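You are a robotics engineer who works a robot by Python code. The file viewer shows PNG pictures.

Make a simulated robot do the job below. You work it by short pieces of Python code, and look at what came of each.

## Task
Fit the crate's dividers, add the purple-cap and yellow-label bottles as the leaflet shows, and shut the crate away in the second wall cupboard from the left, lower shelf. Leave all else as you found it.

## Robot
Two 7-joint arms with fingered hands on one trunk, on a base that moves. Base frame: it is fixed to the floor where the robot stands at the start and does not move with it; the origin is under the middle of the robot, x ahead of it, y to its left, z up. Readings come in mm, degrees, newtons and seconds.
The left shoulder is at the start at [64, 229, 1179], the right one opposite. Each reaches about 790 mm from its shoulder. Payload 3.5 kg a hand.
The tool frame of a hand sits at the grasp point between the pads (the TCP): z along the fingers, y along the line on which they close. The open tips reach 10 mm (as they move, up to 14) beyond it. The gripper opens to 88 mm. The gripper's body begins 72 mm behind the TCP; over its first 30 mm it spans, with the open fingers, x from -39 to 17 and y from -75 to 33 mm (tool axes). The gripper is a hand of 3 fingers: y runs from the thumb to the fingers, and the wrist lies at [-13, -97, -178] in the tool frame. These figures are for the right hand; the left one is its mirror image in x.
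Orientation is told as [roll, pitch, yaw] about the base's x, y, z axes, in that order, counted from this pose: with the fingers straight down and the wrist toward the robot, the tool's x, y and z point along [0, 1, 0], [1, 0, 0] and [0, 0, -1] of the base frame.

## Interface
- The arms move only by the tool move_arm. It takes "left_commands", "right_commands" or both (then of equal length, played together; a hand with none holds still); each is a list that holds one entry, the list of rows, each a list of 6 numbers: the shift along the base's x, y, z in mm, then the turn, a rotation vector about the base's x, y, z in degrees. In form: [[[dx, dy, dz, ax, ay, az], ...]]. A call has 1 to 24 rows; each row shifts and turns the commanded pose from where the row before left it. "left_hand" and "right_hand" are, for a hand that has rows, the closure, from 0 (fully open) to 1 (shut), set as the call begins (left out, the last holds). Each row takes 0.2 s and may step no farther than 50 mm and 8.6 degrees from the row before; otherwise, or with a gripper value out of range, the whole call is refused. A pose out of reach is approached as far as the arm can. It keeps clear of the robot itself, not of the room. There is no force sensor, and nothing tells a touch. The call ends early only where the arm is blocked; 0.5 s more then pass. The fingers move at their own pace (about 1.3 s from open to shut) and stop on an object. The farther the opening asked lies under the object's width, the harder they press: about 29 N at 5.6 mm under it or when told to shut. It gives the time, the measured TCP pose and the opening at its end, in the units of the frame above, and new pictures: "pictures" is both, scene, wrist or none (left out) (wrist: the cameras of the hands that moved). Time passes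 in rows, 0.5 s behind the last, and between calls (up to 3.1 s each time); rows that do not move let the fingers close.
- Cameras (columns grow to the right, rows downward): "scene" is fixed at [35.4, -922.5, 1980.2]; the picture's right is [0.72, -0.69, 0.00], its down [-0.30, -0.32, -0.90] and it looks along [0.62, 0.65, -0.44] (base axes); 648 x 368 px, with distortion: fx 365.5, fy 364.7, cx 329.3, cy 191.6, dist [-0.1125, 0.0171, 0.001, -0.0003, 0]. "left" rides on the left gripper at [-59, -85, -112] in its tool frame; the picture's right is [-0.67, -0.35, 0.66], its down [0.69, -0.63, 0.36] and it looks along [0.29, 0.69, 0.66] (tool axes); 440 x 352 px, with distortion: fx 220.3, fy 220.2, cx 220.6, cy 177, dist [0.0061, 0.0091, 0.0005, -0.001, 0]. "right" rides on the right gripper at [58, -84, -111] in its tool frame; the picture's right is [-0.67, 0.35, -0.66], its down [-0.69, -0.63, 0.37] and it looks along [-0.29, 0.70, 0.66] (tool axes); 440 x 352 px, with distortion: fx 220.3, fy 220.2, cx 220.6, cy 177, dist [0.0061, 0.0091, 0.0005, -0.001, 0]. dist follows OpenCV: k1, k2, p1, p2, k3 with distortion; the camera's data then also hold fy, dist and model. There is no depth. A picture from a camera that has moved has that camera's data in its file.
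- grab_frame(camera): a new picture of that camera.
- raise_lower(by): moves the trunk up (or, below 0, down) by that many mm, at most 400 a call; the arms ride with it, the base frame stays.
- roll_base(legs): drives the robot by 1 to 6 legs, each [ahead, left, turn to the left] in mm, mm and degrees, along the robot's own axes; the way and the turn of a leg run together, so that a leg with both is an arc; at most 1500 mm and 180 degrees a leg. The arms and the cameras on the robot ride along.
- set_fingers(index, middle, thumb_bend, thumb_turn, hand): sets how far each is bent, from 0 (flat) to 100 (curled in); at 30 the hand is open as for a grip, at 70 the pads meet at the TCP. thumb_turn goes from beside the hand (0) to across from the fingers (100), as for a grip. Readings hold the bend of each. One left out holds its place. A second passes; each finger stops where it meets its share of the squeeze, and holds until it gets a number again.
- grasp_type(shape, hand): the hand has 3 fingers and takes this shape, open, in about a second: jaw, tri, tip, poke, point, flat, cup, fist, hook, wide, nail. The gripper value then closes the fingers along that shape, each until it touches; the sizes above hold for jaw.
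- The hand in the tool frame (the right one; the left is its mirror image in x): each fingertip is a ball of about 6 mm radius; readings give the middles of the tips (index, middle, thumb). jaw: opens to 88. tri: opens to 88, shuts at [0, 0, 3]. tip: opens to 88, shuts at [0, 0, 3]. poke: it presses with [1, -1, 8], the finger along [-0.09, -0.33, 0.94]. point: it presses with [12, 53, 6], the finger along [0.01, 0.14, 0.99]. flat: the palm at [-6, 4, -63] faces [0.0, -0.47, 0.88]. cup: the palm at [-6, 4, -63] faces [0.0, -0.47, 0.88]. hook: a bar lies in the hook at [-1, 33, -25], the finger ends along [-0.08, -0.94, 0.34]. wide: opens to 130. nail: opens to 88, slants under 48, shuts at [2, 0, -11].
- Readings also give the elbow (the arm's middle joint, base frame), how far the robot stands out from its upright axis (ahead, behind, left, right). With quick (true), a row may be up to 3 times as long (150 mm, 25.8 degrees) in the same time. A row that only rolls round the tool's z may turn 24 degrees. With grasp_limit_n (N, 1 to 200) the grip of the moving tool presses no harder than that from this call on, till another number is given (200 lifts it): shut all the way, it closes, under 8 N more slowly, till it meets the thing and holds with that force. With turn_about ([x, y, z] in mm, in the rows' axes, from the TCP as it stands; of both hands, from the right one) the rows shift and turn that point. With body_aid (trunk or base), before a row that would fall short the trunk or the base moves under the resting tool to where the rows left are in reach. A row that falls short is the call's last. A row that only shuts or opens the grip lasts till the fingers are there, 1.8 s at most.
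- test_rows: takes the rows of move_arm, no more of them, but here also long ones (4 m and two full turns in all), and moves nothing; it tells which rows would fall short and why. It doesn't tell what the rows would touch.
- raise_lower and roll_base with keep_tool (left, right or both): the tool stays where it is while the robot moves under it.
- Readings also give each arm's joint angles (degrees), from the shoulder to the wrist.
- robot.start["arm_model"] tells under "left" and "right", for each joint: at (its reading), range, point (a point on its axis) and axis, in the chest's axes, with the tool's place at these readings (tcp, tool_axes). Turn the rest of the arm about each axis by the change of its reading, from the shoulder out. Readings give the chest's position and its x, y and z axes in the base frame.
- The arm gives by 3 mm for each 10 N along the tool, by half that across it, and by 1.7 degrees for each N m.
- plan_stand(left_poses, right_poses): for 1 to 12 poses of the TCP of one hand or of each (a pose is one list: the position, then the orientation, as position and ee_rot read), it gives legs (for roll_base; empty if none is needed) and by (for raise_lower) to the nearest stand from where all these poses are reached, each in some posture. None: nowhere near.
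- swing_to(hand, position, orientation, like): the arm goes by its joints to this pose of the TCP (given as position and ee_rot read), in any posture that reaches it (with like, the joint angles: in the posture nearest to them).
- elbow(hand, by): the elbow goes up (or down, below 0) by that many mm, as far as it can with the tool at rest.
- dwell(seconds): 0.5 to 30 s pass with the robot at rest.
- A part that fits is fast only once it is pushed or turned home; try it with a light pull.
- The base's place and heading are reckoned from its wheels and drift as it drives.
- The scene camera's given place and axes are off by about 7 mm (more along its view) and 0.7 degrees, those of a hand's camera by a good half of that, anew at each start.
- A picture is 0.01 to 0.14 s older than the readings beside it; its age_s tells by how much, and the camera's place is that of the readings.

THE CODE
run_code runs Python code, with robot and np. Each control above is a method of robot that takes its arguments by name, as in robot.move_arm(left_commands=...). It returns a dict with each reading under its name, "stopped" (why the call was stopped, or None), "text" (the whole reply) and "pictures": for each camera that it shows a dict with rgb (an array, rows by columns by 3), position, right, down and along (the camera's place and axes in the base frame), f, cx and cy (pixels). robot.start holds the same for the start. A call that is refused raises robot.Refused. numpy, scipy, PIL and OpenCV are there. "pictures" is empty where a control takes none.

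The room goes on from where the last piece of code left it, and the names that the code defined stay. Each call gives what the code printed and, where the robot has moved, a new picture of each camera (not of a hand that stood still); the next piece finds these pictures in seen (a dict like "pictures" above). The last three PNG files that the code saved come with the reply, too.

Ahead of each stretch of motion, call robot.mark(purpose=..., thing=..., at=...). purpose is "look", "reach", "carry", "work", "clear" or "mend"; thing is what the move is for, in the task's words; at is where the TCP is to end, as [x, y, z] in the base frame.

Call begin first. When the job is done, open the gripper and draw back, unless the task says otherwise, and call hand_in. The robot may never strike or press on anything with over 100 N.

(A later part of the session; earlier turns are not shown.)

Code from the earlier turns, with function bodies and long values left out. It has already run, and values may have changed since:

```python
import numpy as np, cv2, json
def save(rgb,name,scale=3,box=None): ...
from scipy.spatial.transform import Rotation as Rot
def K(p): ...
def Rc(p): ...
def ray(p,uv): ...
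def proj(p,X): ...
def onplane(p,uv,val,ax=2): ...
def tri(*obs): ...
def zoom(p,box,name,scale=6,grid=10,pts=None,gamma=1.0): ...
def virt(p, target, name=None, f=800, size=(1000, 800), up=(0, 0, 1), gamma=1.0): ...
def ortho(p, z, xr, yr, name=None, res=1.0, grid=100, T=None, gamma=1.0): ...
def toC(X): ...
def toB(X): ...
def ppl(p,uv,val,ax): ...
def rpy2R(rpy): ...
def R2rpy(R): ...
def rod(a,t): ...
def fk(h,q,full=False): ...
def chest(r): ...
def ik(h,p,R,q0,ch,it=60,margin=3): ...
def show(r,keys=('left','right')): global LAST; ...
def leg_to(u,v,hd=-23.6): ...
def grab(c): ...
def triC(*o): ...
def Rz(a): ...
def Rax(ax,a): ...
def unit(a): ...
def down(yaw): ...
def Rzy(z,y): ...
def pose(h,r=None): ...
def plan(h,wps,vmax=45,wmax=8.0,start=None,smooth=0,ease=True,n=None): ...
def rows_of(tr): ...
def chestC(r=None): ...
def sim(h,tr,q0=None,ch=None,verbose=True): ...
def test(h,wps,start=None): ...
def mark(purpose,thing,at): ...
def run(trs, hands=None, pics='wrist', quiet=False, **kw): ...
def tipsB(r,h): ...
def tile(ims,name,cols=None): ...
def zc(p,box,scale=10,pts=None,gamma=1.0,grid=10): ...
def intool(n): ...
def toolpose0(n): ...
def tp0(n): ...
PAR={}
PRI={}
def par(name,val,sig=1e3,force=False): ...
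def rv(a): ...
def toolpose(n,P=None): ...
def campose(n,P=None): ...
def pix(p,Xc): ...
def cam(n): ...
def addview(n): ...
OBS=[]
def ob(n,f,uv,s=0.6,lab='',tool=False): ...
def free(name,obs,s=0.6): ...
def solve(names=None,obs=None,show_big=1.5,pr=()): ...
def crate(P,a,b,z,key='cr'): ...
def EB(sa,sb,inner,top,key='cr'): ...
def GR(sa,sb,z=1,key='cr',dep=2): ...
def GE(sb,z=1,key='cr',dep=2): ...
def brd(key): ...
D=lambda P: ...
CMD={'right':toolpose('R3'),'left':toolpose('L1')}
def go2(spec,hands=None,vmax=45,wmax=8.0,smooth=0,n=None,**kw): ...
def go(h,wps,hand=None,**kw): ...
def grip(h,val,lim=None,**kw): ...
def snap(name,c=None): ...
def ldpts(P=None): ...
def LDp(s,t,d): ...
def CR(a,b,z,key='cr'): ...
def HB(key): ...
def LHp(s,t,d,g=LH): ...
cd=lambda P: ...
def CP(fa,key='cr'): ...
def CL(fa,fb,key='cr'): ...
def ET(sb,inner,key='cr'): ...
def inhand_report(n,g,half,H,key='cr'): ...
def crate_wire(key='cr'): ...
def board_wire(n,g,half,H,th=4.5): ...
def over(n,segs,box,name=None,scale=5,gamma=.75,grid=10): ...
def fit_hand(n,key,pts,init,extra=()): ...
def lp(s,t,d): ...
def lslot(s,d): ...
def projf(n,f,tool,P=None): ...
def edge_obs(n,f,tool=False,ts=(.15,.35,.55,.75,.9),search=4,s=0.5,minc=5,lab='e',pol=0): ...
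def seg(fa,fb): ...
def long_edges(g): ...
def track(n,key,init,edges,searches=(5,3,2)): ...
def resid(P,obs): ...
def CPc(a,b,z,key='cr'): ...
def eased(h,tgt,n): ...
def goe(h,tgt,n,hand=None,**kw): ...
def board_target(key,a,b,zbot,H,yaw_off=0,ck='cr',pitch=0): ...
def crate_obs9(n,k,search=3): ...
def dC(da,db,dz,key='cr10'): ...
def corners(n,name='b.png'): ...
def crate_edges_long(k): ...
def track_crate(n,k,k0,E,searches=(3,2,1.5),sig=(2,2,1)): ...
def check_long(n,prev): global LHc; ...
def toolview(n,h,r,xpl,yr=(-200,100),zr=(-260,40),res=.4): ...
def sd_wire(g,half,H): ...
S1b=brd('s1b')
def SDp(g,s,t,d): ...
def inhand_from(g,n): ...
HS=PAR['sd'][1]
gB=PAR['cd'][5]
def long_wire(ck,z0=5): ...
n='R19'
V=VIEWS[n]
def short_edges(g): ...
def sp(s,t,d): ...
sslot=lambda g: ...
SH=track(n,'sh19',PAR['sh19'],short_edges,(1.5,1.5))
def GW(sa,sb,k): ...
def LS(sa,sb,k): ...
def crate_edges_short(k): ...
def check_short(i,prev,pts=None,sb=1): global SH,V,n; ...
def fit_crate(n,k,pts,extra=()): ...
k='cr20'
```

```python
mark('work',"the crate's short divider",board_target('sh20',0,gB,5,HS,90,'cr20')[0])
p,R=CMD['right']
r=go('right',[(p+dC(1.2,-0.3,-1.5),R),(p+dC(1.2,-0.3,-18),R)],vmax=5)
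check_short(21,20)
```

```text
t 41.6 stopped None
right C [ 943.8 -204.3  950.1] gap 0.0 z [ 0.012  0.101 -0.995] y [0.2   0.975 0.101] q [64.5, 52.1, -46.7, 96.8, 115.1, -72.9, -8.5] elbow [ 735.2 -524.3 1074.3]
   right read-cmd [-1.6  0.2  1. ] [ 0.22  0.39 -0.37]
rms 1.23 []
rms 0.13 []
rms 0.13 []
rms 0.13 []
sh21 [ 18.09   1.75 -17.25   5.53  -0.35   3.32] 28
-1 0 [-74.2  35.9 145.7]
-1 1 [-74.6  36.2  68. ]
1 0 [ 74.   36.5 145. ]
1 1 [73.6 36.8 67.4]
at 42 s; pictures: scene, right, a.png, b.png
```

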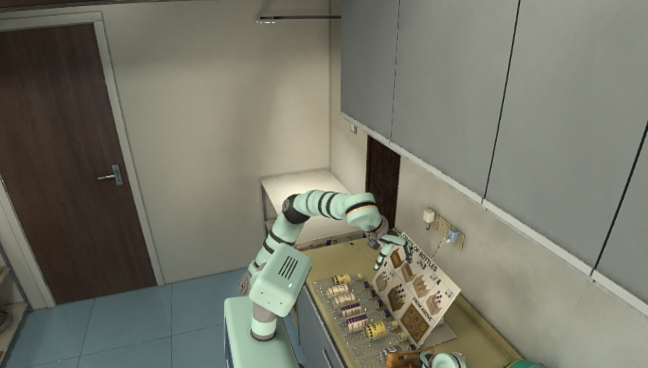

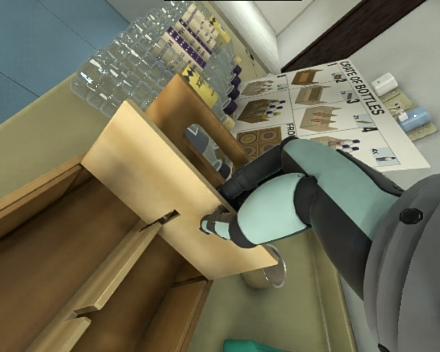

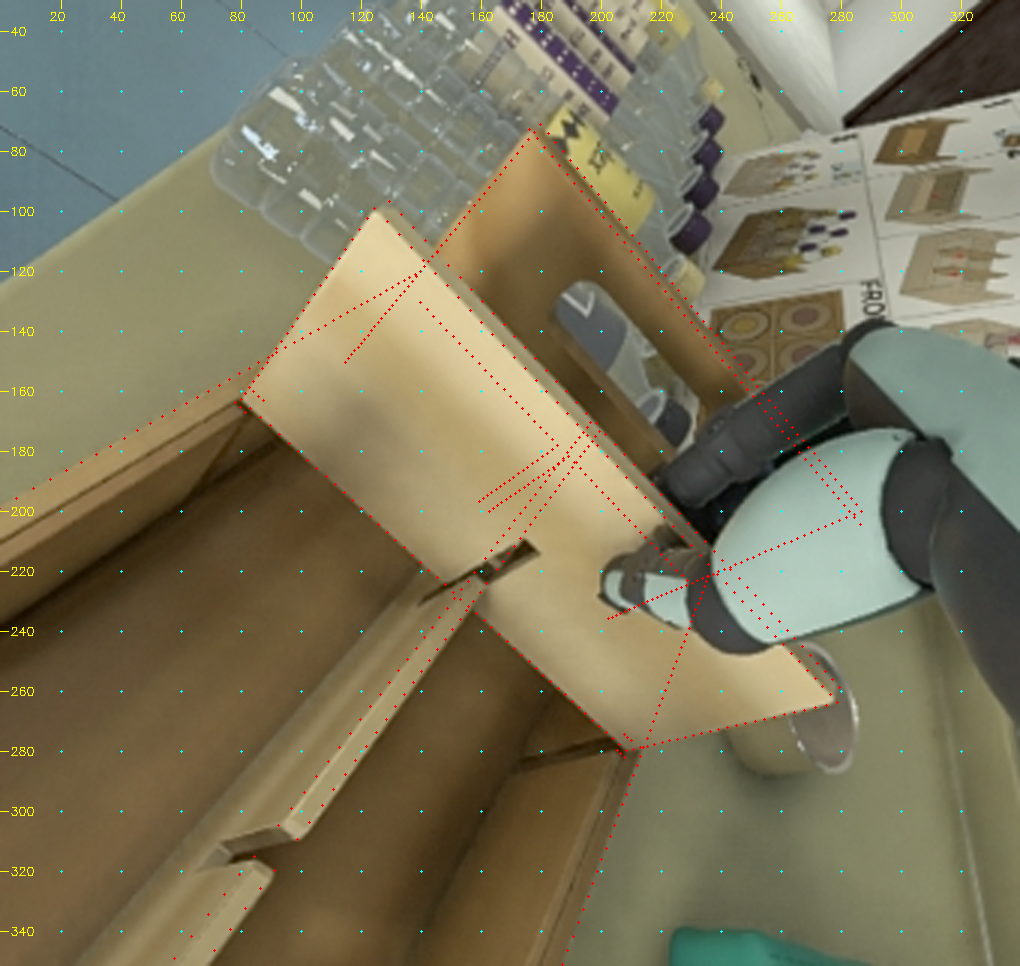

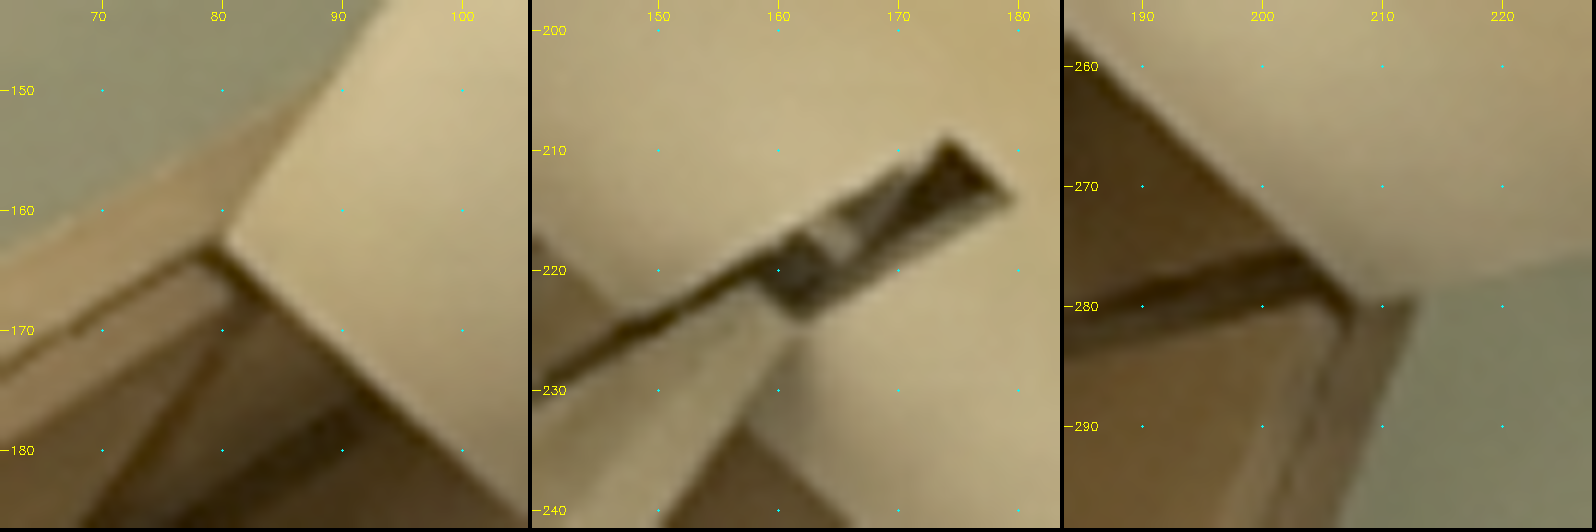

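```python
p,R=CMD['right']
r=go('right',[(p+dC(0.2,0.1,-14),R)],vmax=5)
check_short(22,21)
```

```text
t 42.6 stopped None
right C [ 943.7 -204.2  935.5] gap 0.0 z [ 0.017  0.1   -0.995] y [0.198 0.975 0.101] q [63.0, 51.4, -47.0, 96.4, 113.7, -71.8, -9.9] elbow [ 735.9 -526.1 1068.9]
   right read-cmd [-2.   0.3  0.4] [ 0.17  0.1  -0.3 ]
rms 2.25 []
rms 2.22 []
rms 1.03 []
rms 0.96 [('R22', 'e', [-2.5, 0.0])]
sh22 [ 17.94   3.02 -19.32   7.03   0.02   3.57] 27
-1 0 [-73.9  38.1 134.1]
-1 1 [-74.5  36.5  56.4]
1 0 [ 74.3  38.3 132.9]
1 1 [73.7 36.7 55.3]
at 43 s; pictures: scene, right, a.png, b.png
```

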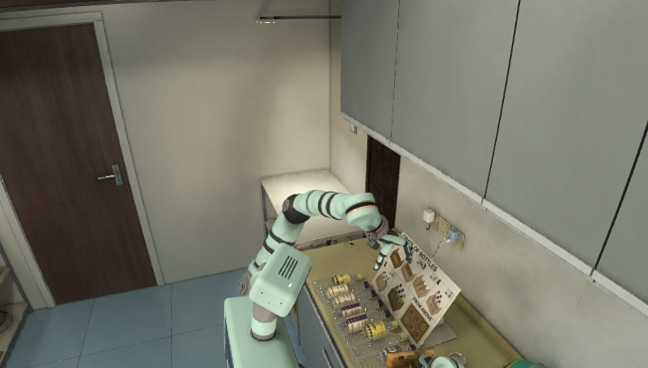

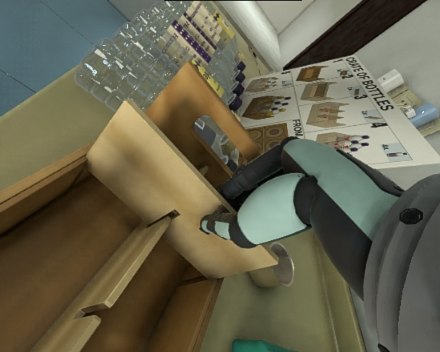

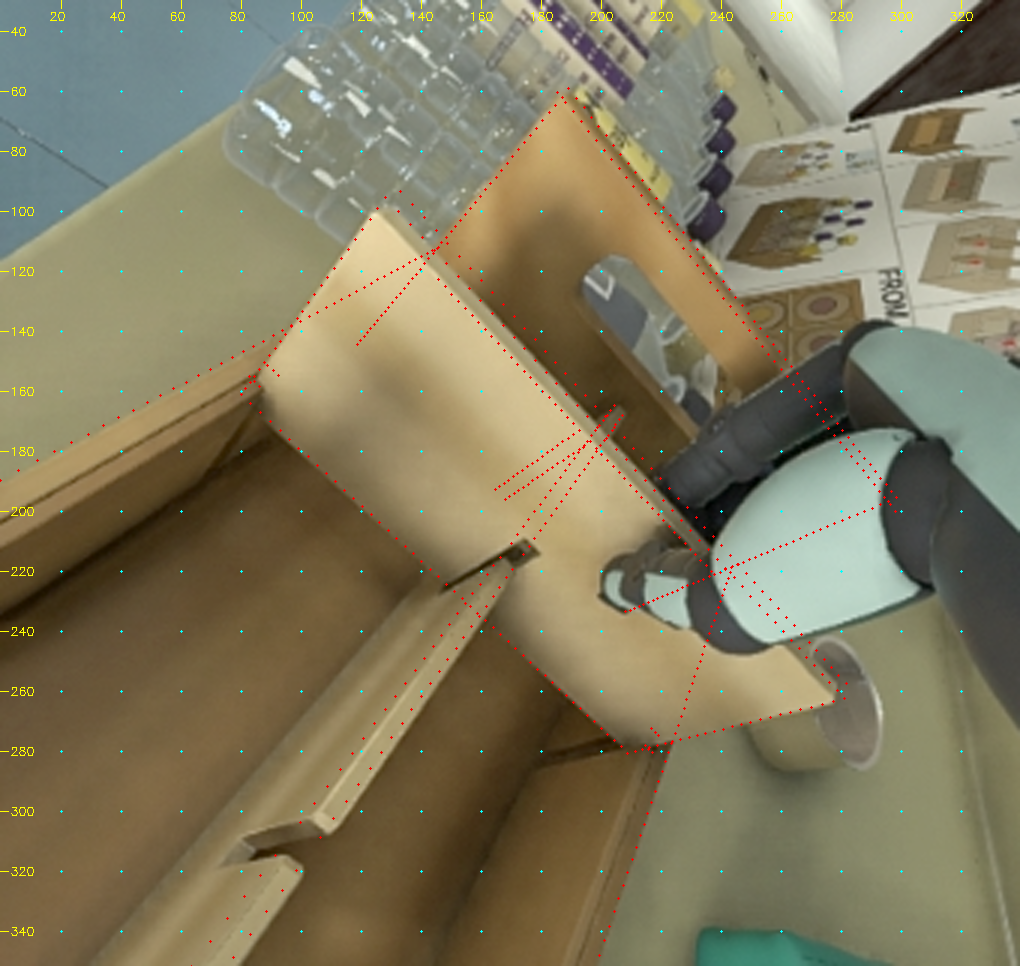

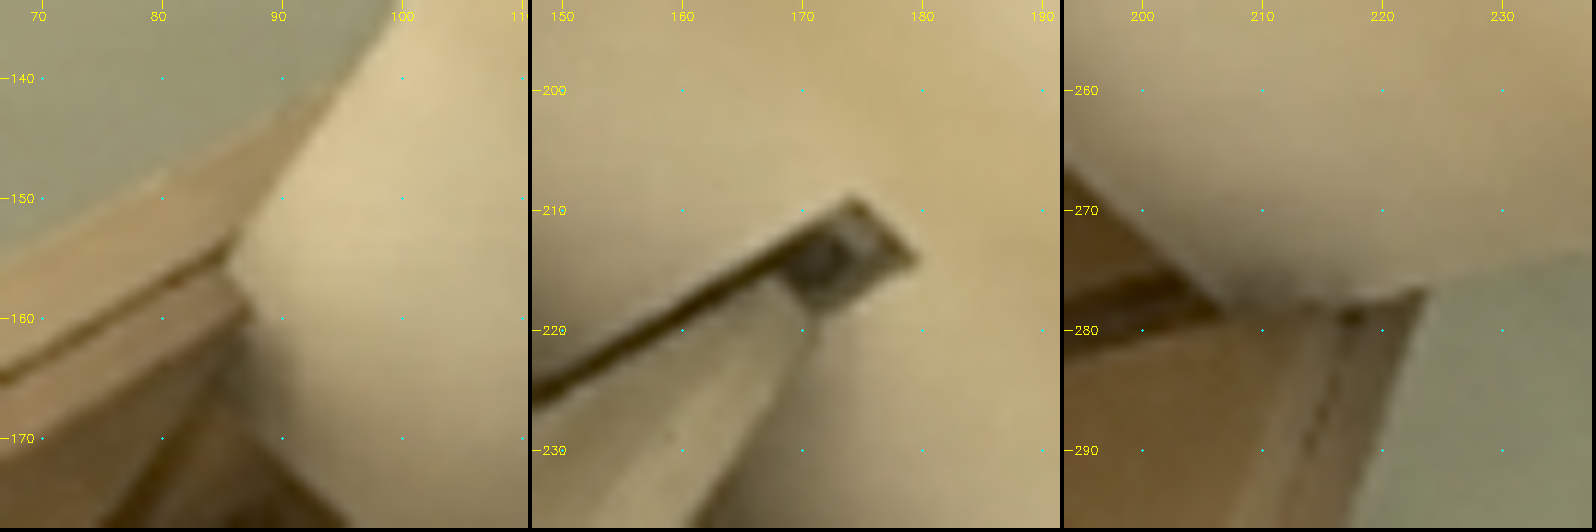

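```python
p,R=CMD['right']
r=go('right',[(p+dC(0.1,0.1,-49.5),R)],vmax=7.5)
V=snap('R23'); zoom(V,(0,0,440,352),'a.png',3,20,gamma=.75)
```

```text
t 44.4 stopped None
right C [ 944.3 -204.2  888. ] gap 0.0 z [ 0.017  0.1   -0.995] y [0.198 0.975 0.101] q [58.4, 48.5, -47.7, 93.4, 109.6, -68.5, -15.1] elbow [ 729.3 -519.8 1041.4]
   right read-cmd [-1.4  0.2  2.4] [ 0.17  0.1  -0.3 ]
at 44 s; pictures: scene, right, a.png
```

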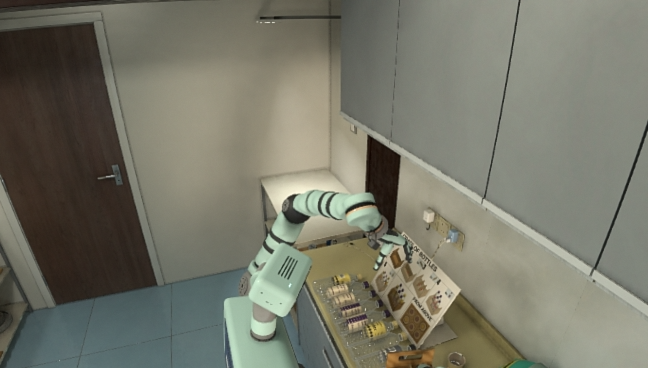

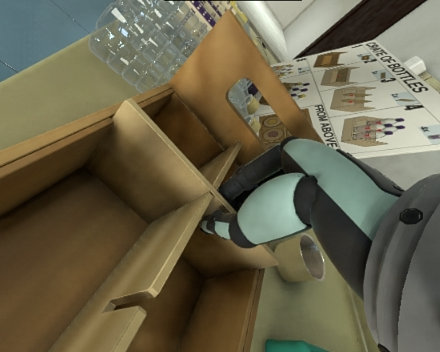

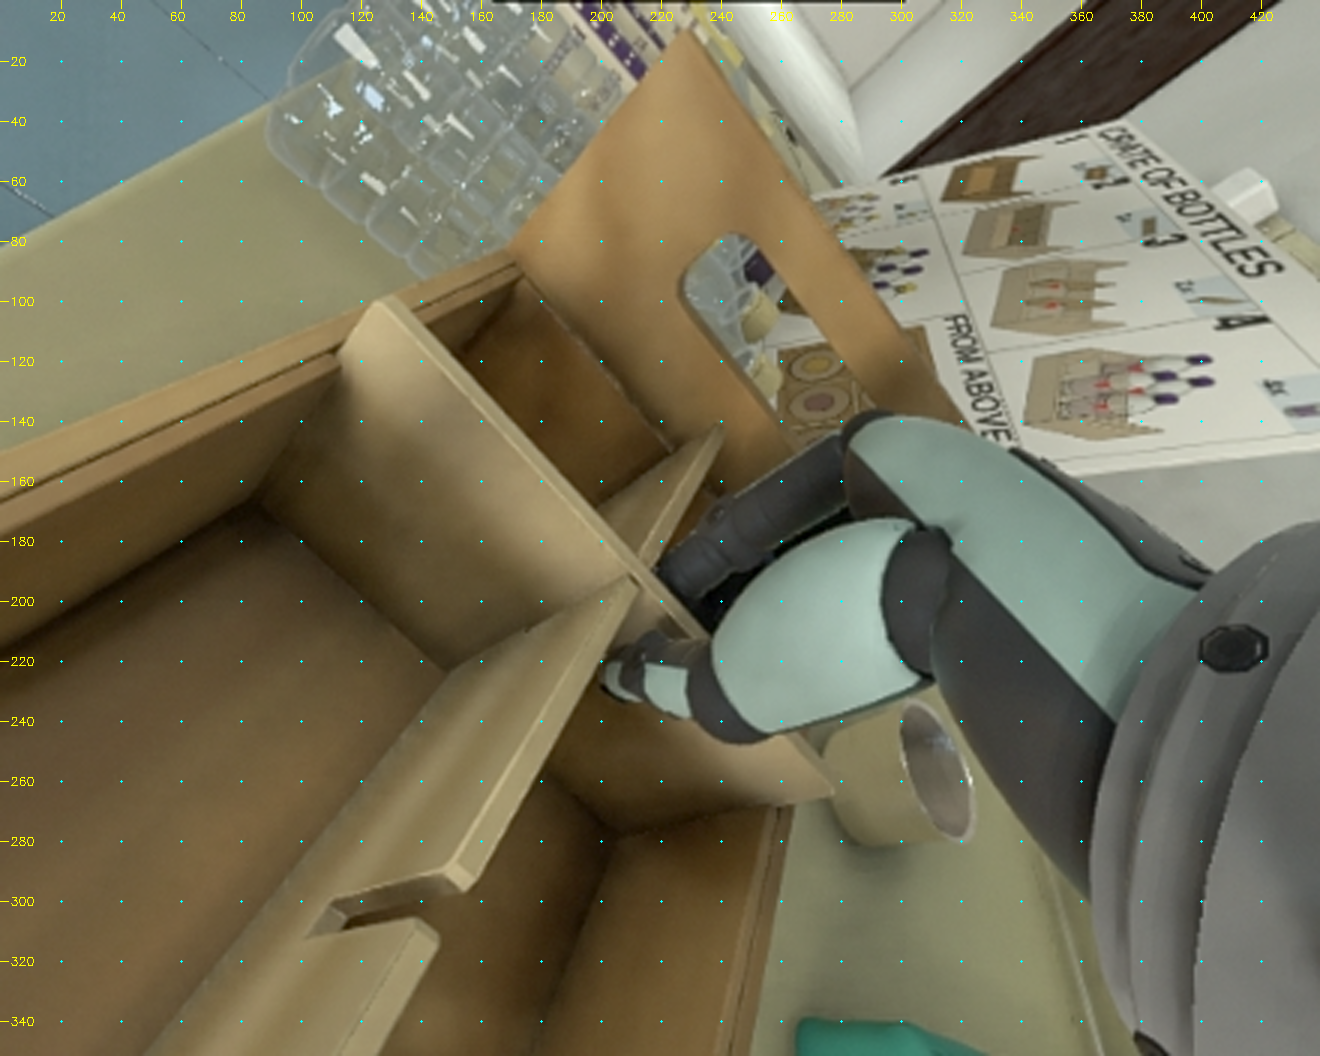

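```python
mark('clear',"the crate's short divider",CMD['right'][0]+[0,0,100])
r=grip('right',0.73)
p,R=CMD['right']
Rs=down(91.4)@rv([6.5,0,0]).T
tp=S1b(PAR,20,0,17)-Rs@[0,-1.0,0]+[0.8,-0.4,1.0]
mark('reach',"the crate's short divider",tp)
w=[(p+[0,0,112],R),(tp+[0,0,105],Rs),(tp+[0,0,45],Rs)]
tr=plan('right',w,vmax=42,start=CMD['right'],smooth=1)+plan('right',[(tp,Rs)],vmax=23,start=w[-1])[1:]
def gotr(h,tr,hand=None,**kw):
    r=run({h:tr},{h:hand} if hand is not None else None,**kw)
    p,R=pose(h,r); CMD[h]=(p,R) if r['stopped'] else tr[-1]; print('  read-cmd',(p-tr[-1][0]).round(1),np.degrees(Rot.from_matrix(R@tr[-1][1].T).as_rotvec()).round(2)); return r
r=gotr('right',tr)
snap('R24')
over('R24',sd_wire(S1b,74.1,77.7),(40,30,340,330),'a.png',4,grid=20);
```

```text
t 45.8 stopped None
right C [ 944.4 -204.5  886.3] gap 24.6 z [ 0.017  0.1   -0.995] y [0.198 0.975 0.101] q [58.3, 48.5, -47.8, 93.4, 109.5, -68.5, -15.1] elbow [ 727.  -521.1 1036.4]
[[4.8, 17.8, 3.0], [-10.3, 17.8, 2.5], [0.7, -19.1, 2.2]] [60.0, 60.0, 59.0, 100.0]
t 49.0 stopped None
right C [ 918.4 -420.5  892.8] gap 25.4 z [-0.008  0.111 -0.994] y [-0.023  0.994  0.111] q [44.7, 67.1, -33.3, 82.6, 144.0, -93.9, -48.2] elbow [ 652.2 -601.5 1067.2]
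  read-cmd [-3.4 -0.2 -1.6] [-0.11  0.3  -0.07]
at 49 s; pictures: scene, right, a.png
```

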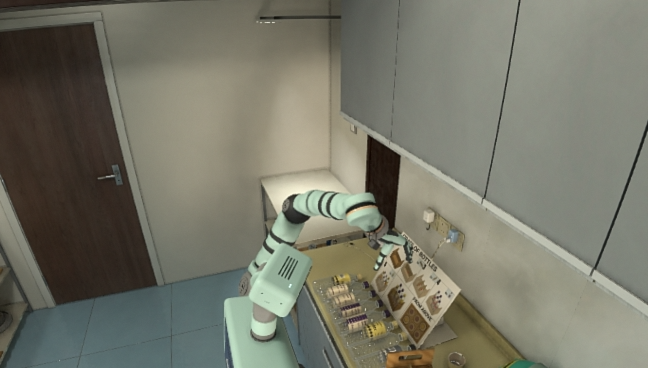

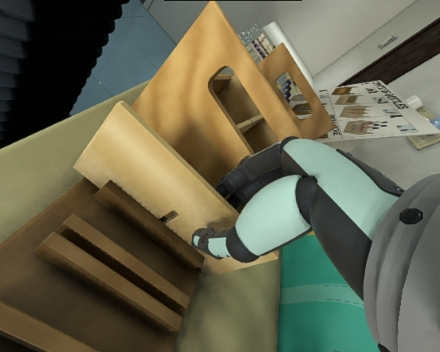

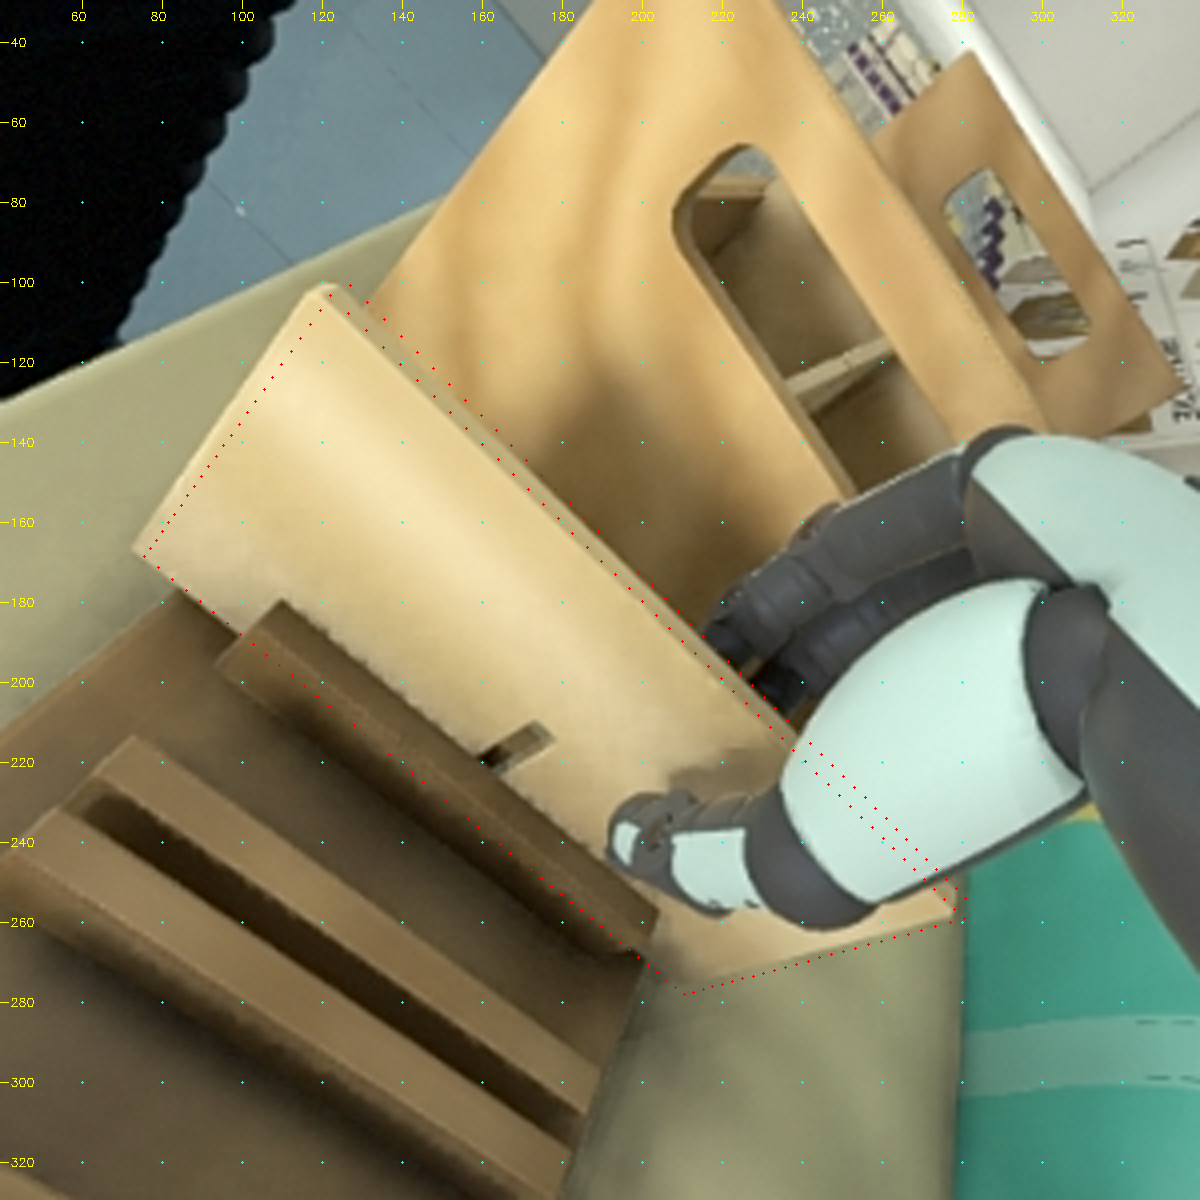

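```python
r=grip('right',1.0)
p,R=CMD['right']; ck='cr20'
par('sh24',PAR['sh20']+[0,0,0,0,0,-1.5],force=True)
t1=board_target('sh24',0,-gB,160,HS,90,ck); t2=board_target('sh24',0,-gB,89,HS,90,ck); t2=(t2[0]+[1.5,0,-.7],t2[1])
mark('carry',"the crate's short divider",board_target('sh24',0,-gB,5,HS,90,ck)[0])
w=[(p+[0,0,160],R),(t1[0]+[0,0,4],t1[1]),t2]
r=go('right',w,smooth=1.3,vmax=36)
par('cr24',PAR['cr20'],force=True)
check_short(25,24,sb=-1)
```

```text
t 50.7 stopped None
right C [ 918.5 -420.6  892.7] gap 0.7 z [-0.008  0.111 -0.994] y [-0.024  0.993  0.111] q [44.8, 67.1, -33.3, 82.6, 144.0, -93.9, -48.2] elbow [ 652.3 -604.7 1067.9]
[[5.5, 3.9, 3.2], [-11.6, 4.4, 2.9], [0.3, -6.8, 1.8]] [71.0, 71.0, 68.0, 100.0]
t 53.7 stopped None
right C [ 924.5 -275.7  968.3] gap 0.0 z [ 0.015  0.093 -0.996] y [0.227 0.969 0.094] q [59.2, 64.1, -41.3, 102.9, 123.0, -74.6, -11.6] elbow [ 698.8 -576.2 1094.2]
   right read-cmd [-0.9  0.2 -1.6] [-0.13  0.24  0.16]
rms 1.99 []
rms 0.68 []
rms 0.24 []
rms 0.27 []
sh25 [ 18.85   1.02 -17.23   5.24  -1.62   4.07] 28
-1 0 [-74.2 -34.6 163.2]
-1 1 [-72.9 -34.4  85.6]
1 0 [ 73.8 -40.3 165.9]
1 1 [ 75.2 -40.1  88.2]
at 54 s; pictures: scene, right, a.png, b.png
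```

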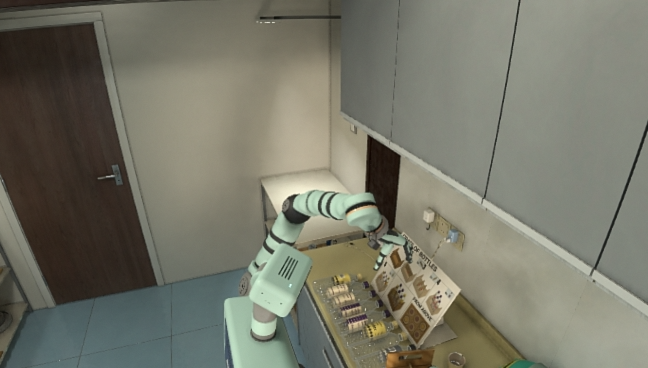

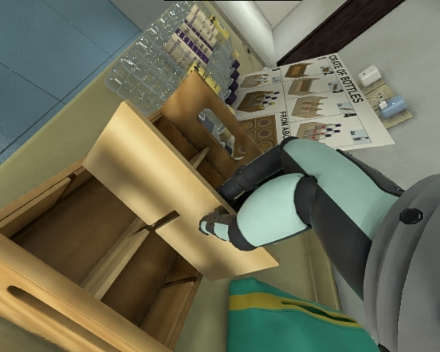

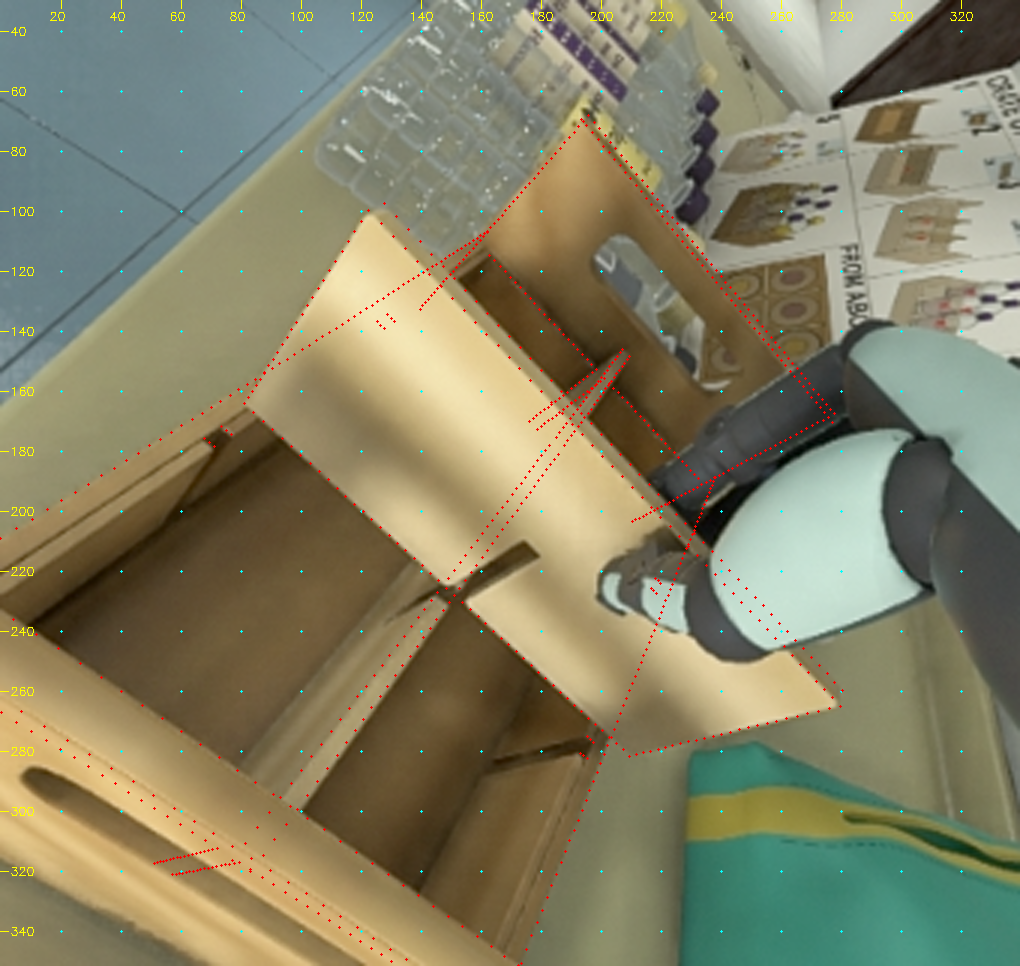

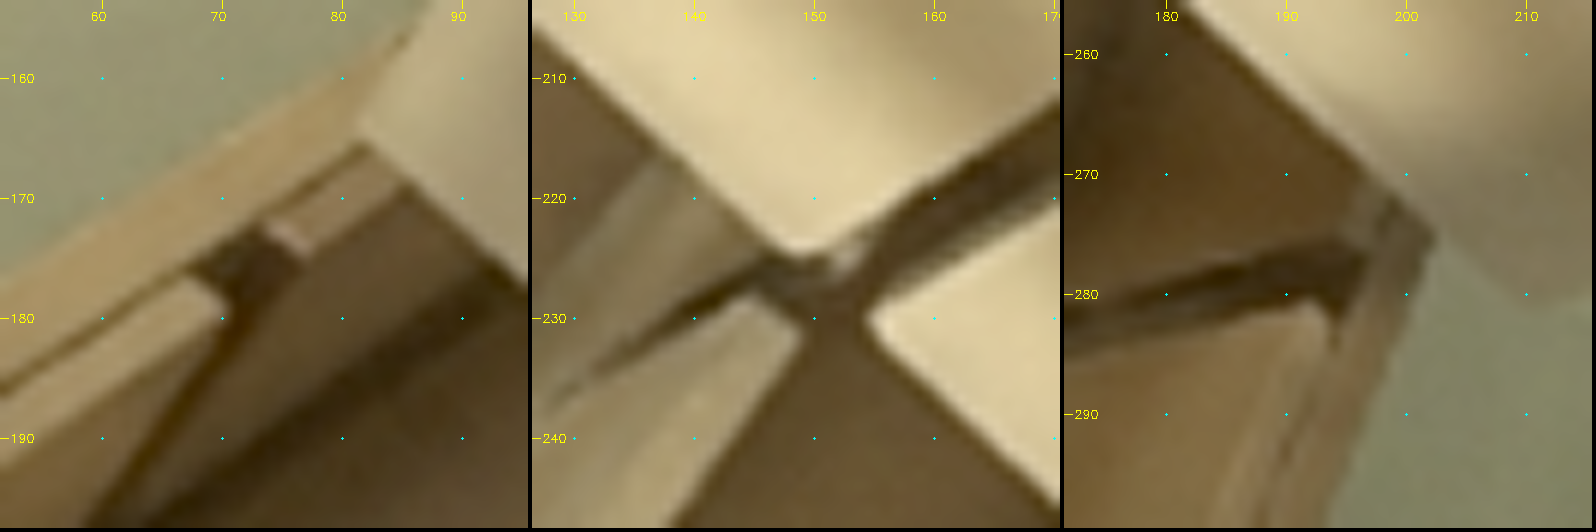

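```python
k='cr25'
fit_crate('R25',k,[(GR(-1,-1,1,k,0),(73.9,177.3)),(GW(-1,-1,k),(70,174)),(GR(1,-1,1,k,0),(192.8,278)),(GW(1,-1,k),(195.8,279.8)),(LS(-1,-1,k),(147,225.6)),(LS(1,-1,k),(151,228.8)),(EB(-1,1,1,1,k),(194,69.3))])
inhand_report('R25',SH,PAR['sd'][0],HS,k); print(toolpose('R25')[0]-CMD['right'][0])
CMD['right']=toolpose('R25')
mark('work',"the crate's short divider",board_target('sh25',0,-gB,5,HS,90,k)[0])
t1=board_target('sh25',0.2,-gB,85.5,HS,90,k); t2=board_target('sh25',0.2,-gB,67.7,HS,90,k)
tr=[CMD['right']]+eased('right',t1,3)+plan('right',[t2],vmax=5,start=t1)[1:]
r=gotr('right',tr)
check_short(26,25,sb=-1)
```

```text
rms 0.88 [('R25', 'g', [1.1, 0.3])]
cr25 [916.15, -236.54, -15.15] +- [0.77, 0.79, 0.18]
v_R25 [-0.03, 0.06, 0.4, -0.06, -0.04, 0.0] +- [0.74, 0.74, 0.43, 0.1, 0.1, 0.1]
-1 0 [-74.6 -34.2 163.5]
-1 1 [-73.1 -34.1  85.9]
1 0 [ 73.5 -39.9 166.3]
1 1 [ 75.  -39.8  88.7]
[-1.03433483 -0.02112418 -0.99047864]
t 55.4 stopped None
right C [ 925.8 -275.2  948.4] gap 0.0 z [-0.005  0.1   -0.995] y [0.197 0.976 0.098] q [57.7, 62.0, -41.8, 100.5, 123.7, -75.1, -15.2] elbow [ 699.9 -569.5 1081.2]
  read-cmd [ 0.9 -0.1 -0.5] [ 0.29 -0.1  -0.26]
rms 2.56 []
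rms 2.23 []
rms 0.16 []
rms 0.17 []
sh26 [ 18.62   0.74 -17.69   5.41  -1.03   3.18] 28
-1 0 [-73.  -37.6 146.5]
-1 1 [-73.8 -37.4  68.9]
1 0 [ 75.2 -35.8 145.1]
1 1 [ 74.4 -35.7  67.4]
at 55 s; pictures: scene, right, a.png, b.png
```

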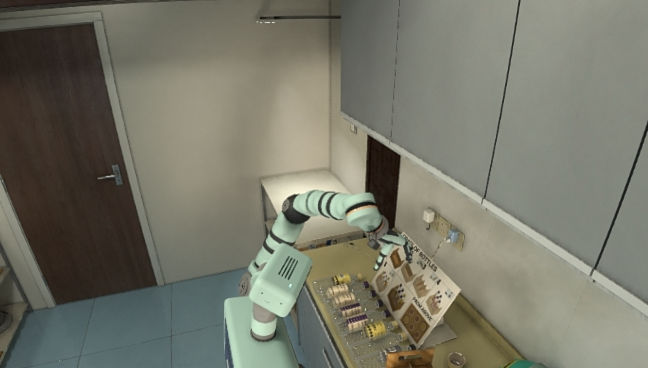

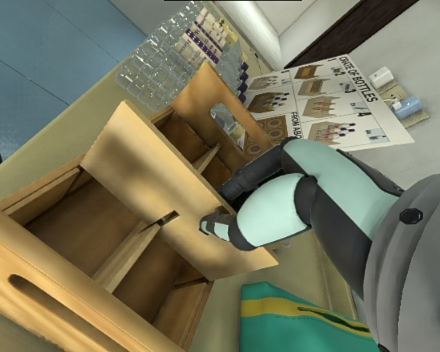

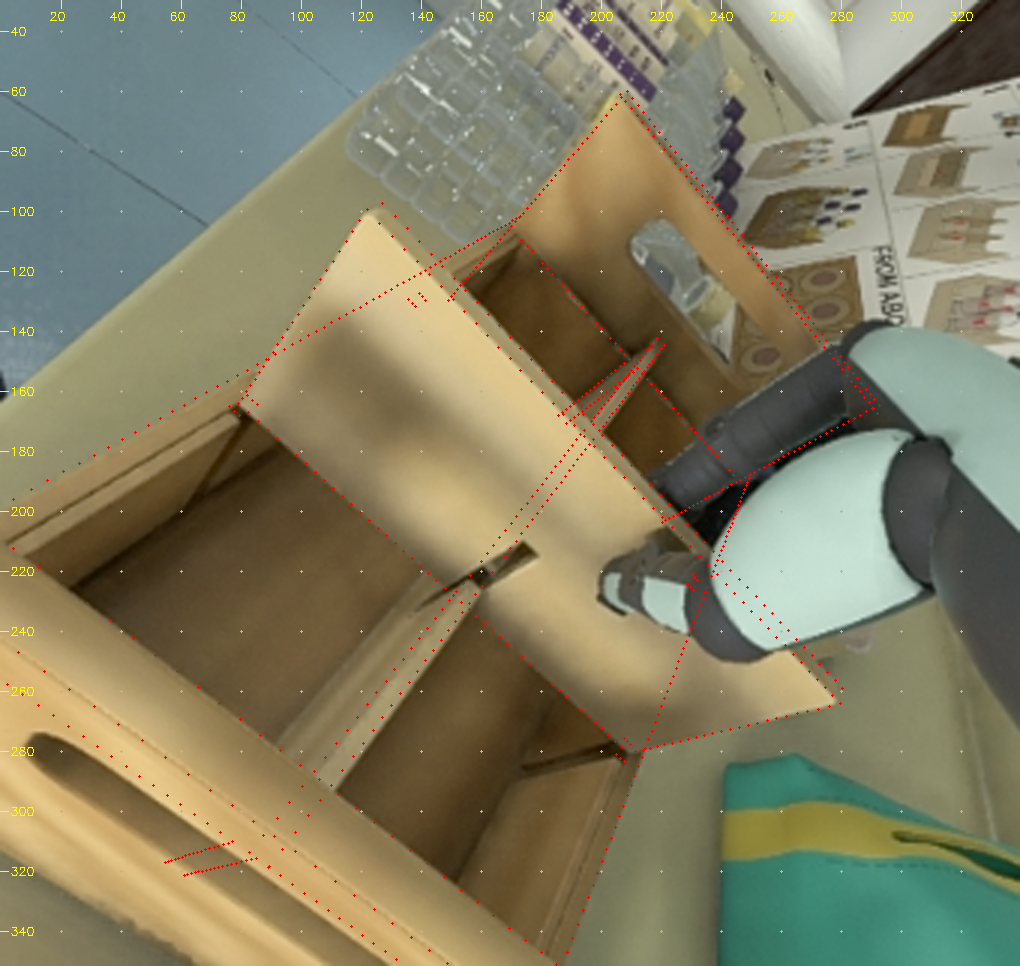

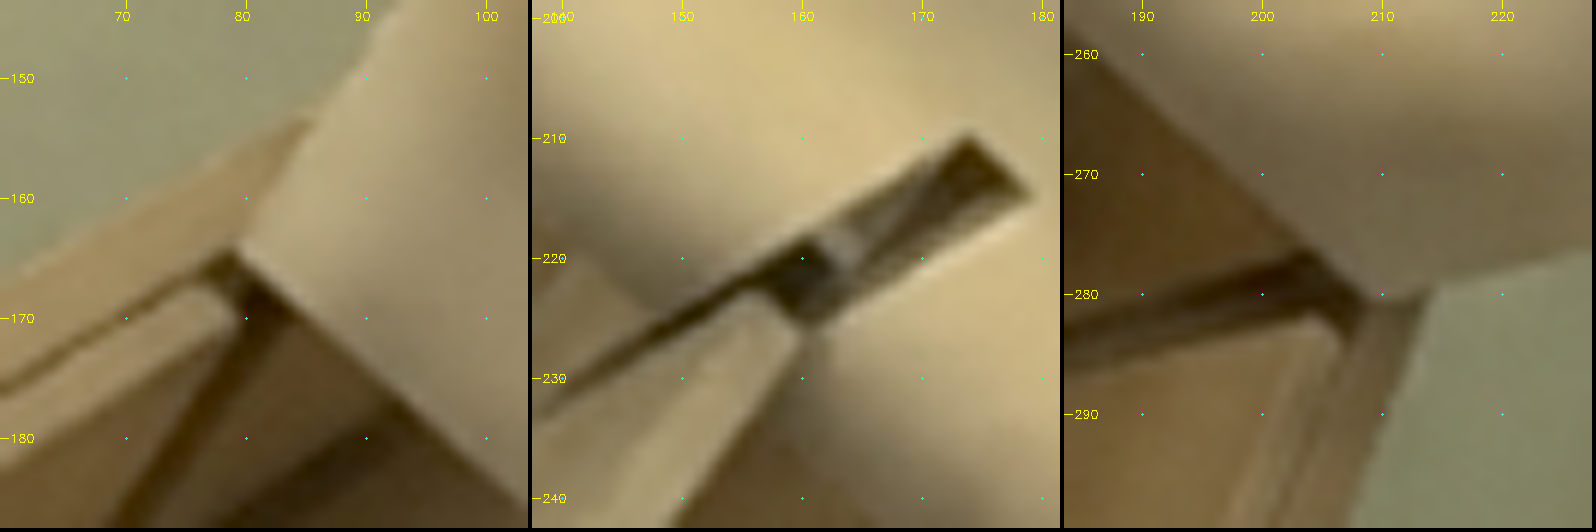

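```python
p,R=CMD['right']; Rn=Rz(-0.5)@R
r=go('right',[(p+dC(0,-0.7,-2),Rn),(p+dC(0,-0.6,-16),Rn)],vmax=4)
check_short(27,26,sb=-1)
```

```text
t 56.9 stopped None
right C [ 923.5 -275.4  935.1] gap 0.0 z [-0.006  0.103 -0.995] y [0.209 0.973 0.099] q [55.7, 61.5, -41.8, 100.3, 122.1, -73.6, -16.4] elbow [ 696.2 -572.7 1074.9]
   right read-cmd [-1.3  0.2  2.2] [ 0.43  0.07 -0.44]
rms 4.79 []
rms 2.48 []
rms 0.81 []
rms 0.7 [('R27', 'e', [1.4, 0.0])]
sh27 [ 19.82  -1.12 -15.9    0.61   0.35   2.86] 21
-1 0 [-75.9 -40.1 132.3]
-1 1 [-79.  -33.4  54.9]
1 0 [ 72.1 -39.  126.5]
1 1 [ 69.1 -32.3  49.2]
at 57 s; pictures: scene, right, a.png, b.png
```

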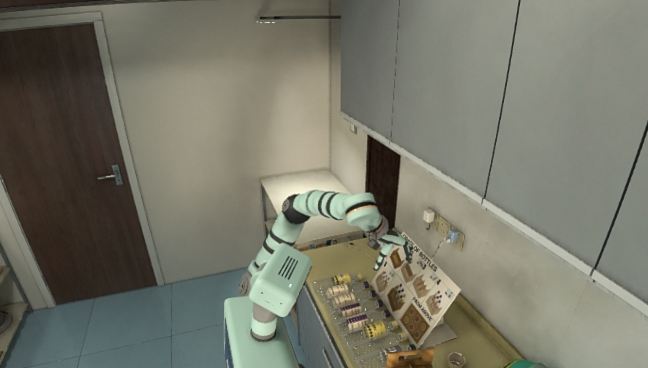

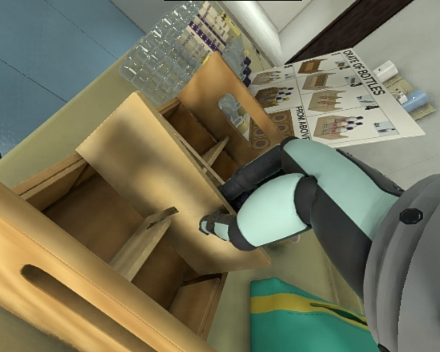

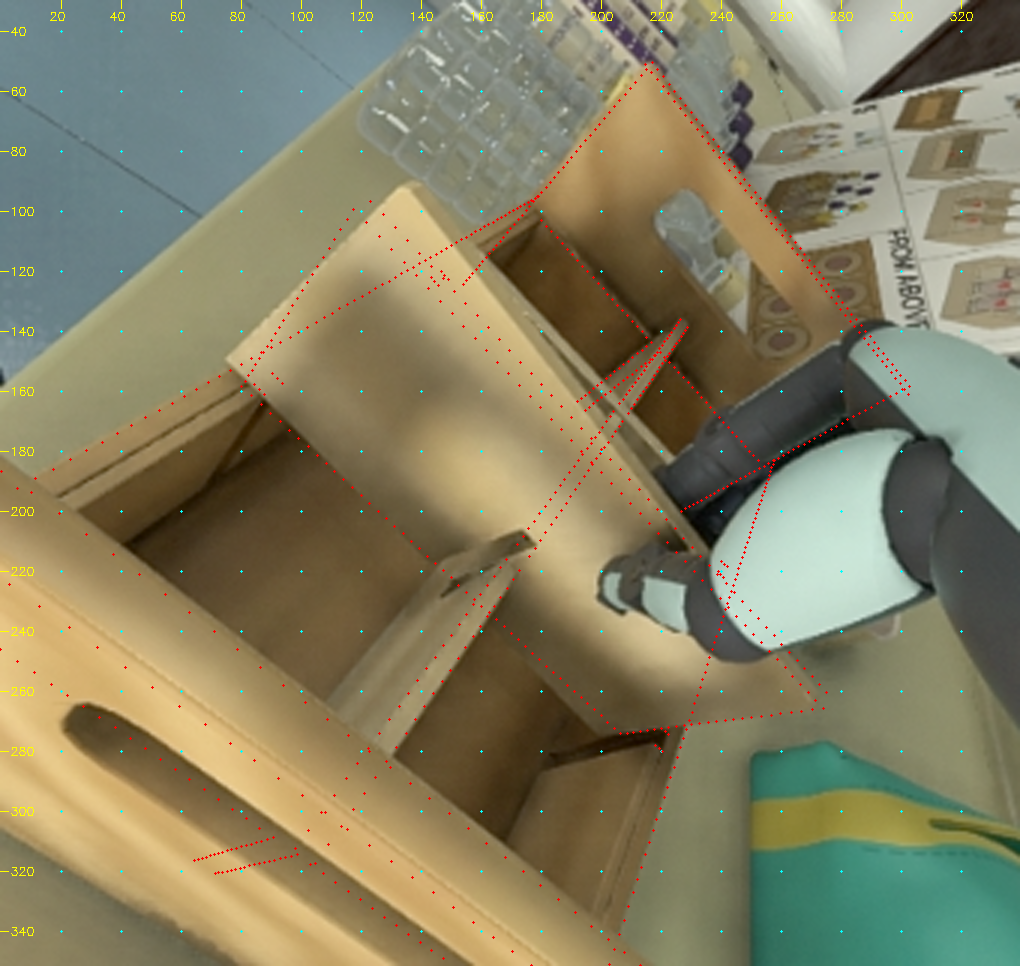

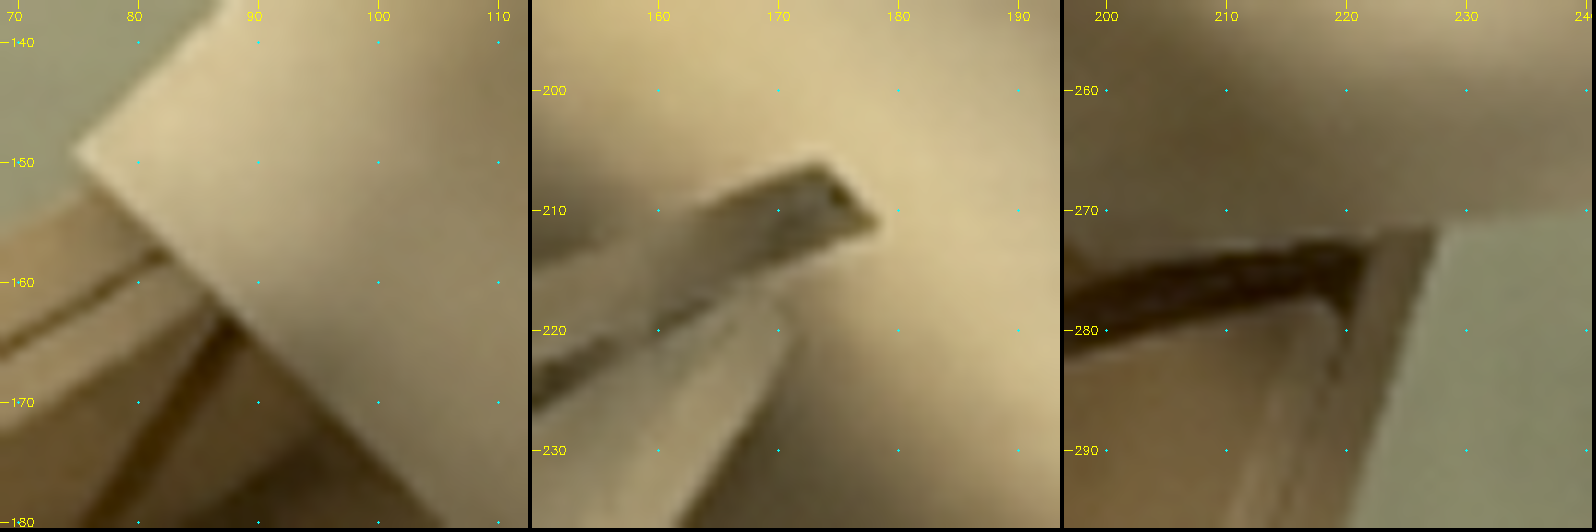

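```python
n='R27'
SH=fit_hand(n,'sh27',[(sp(-1,-1,0),(134.7,90.3)),(sp(-1,-1,1),(74,149)),(sp(1,-1,0),(272,265.7)),(sp(1,-1,1),(199,275.3)),(sslot,(175.8,208.3))],PAR['sh26'])
SH=track(n,'sh27',PAR['sh27'],short_edges,(2,1.5))
k='cr27'; PAR[k]=PAR['cr25'].copy(); PRI[k]=PAR[k].copy()
tile([zc(V,(120,150,200,300),6,gamma=.7),zc(V,(170,245,290,300),8,gamma=.7),zc(V,(165,40,245,155),7,gamma=.7),zc(V,(0,140,100,230),8,gamma=.7)],'b.png',2)
inhand_report(n,SH,PAR['sd'][0],HS,k)
over(n,crate_wire(k)+long_wire(k,4.4)+board_wire(n,SH,PAR['sd'][0],HS),(0,30,340,352),'a.png',4,grid=20);
```

```text
rms 0.64 []
sh27 [16.34, 1.14, -19.73, 5.47, 6.77, 2.49] +- [0.26, 0.4, 0.39, 0.34, 0.24, 0.26]
rms 0.44 []
rms 0.39 []
sh27 [ 16.54   0.7  -20.13   5.03   6.44   2.6 ] 26
-1 0 [-71.9 -39.2 144.2]
-1 1 [-83.  -38.8  67.3]
1 0 [ 74.7 -36.7 123.1]
1 1 [ 63.7 -36.3  46.2]
at 57 s; pictures: b.png, a.png
```

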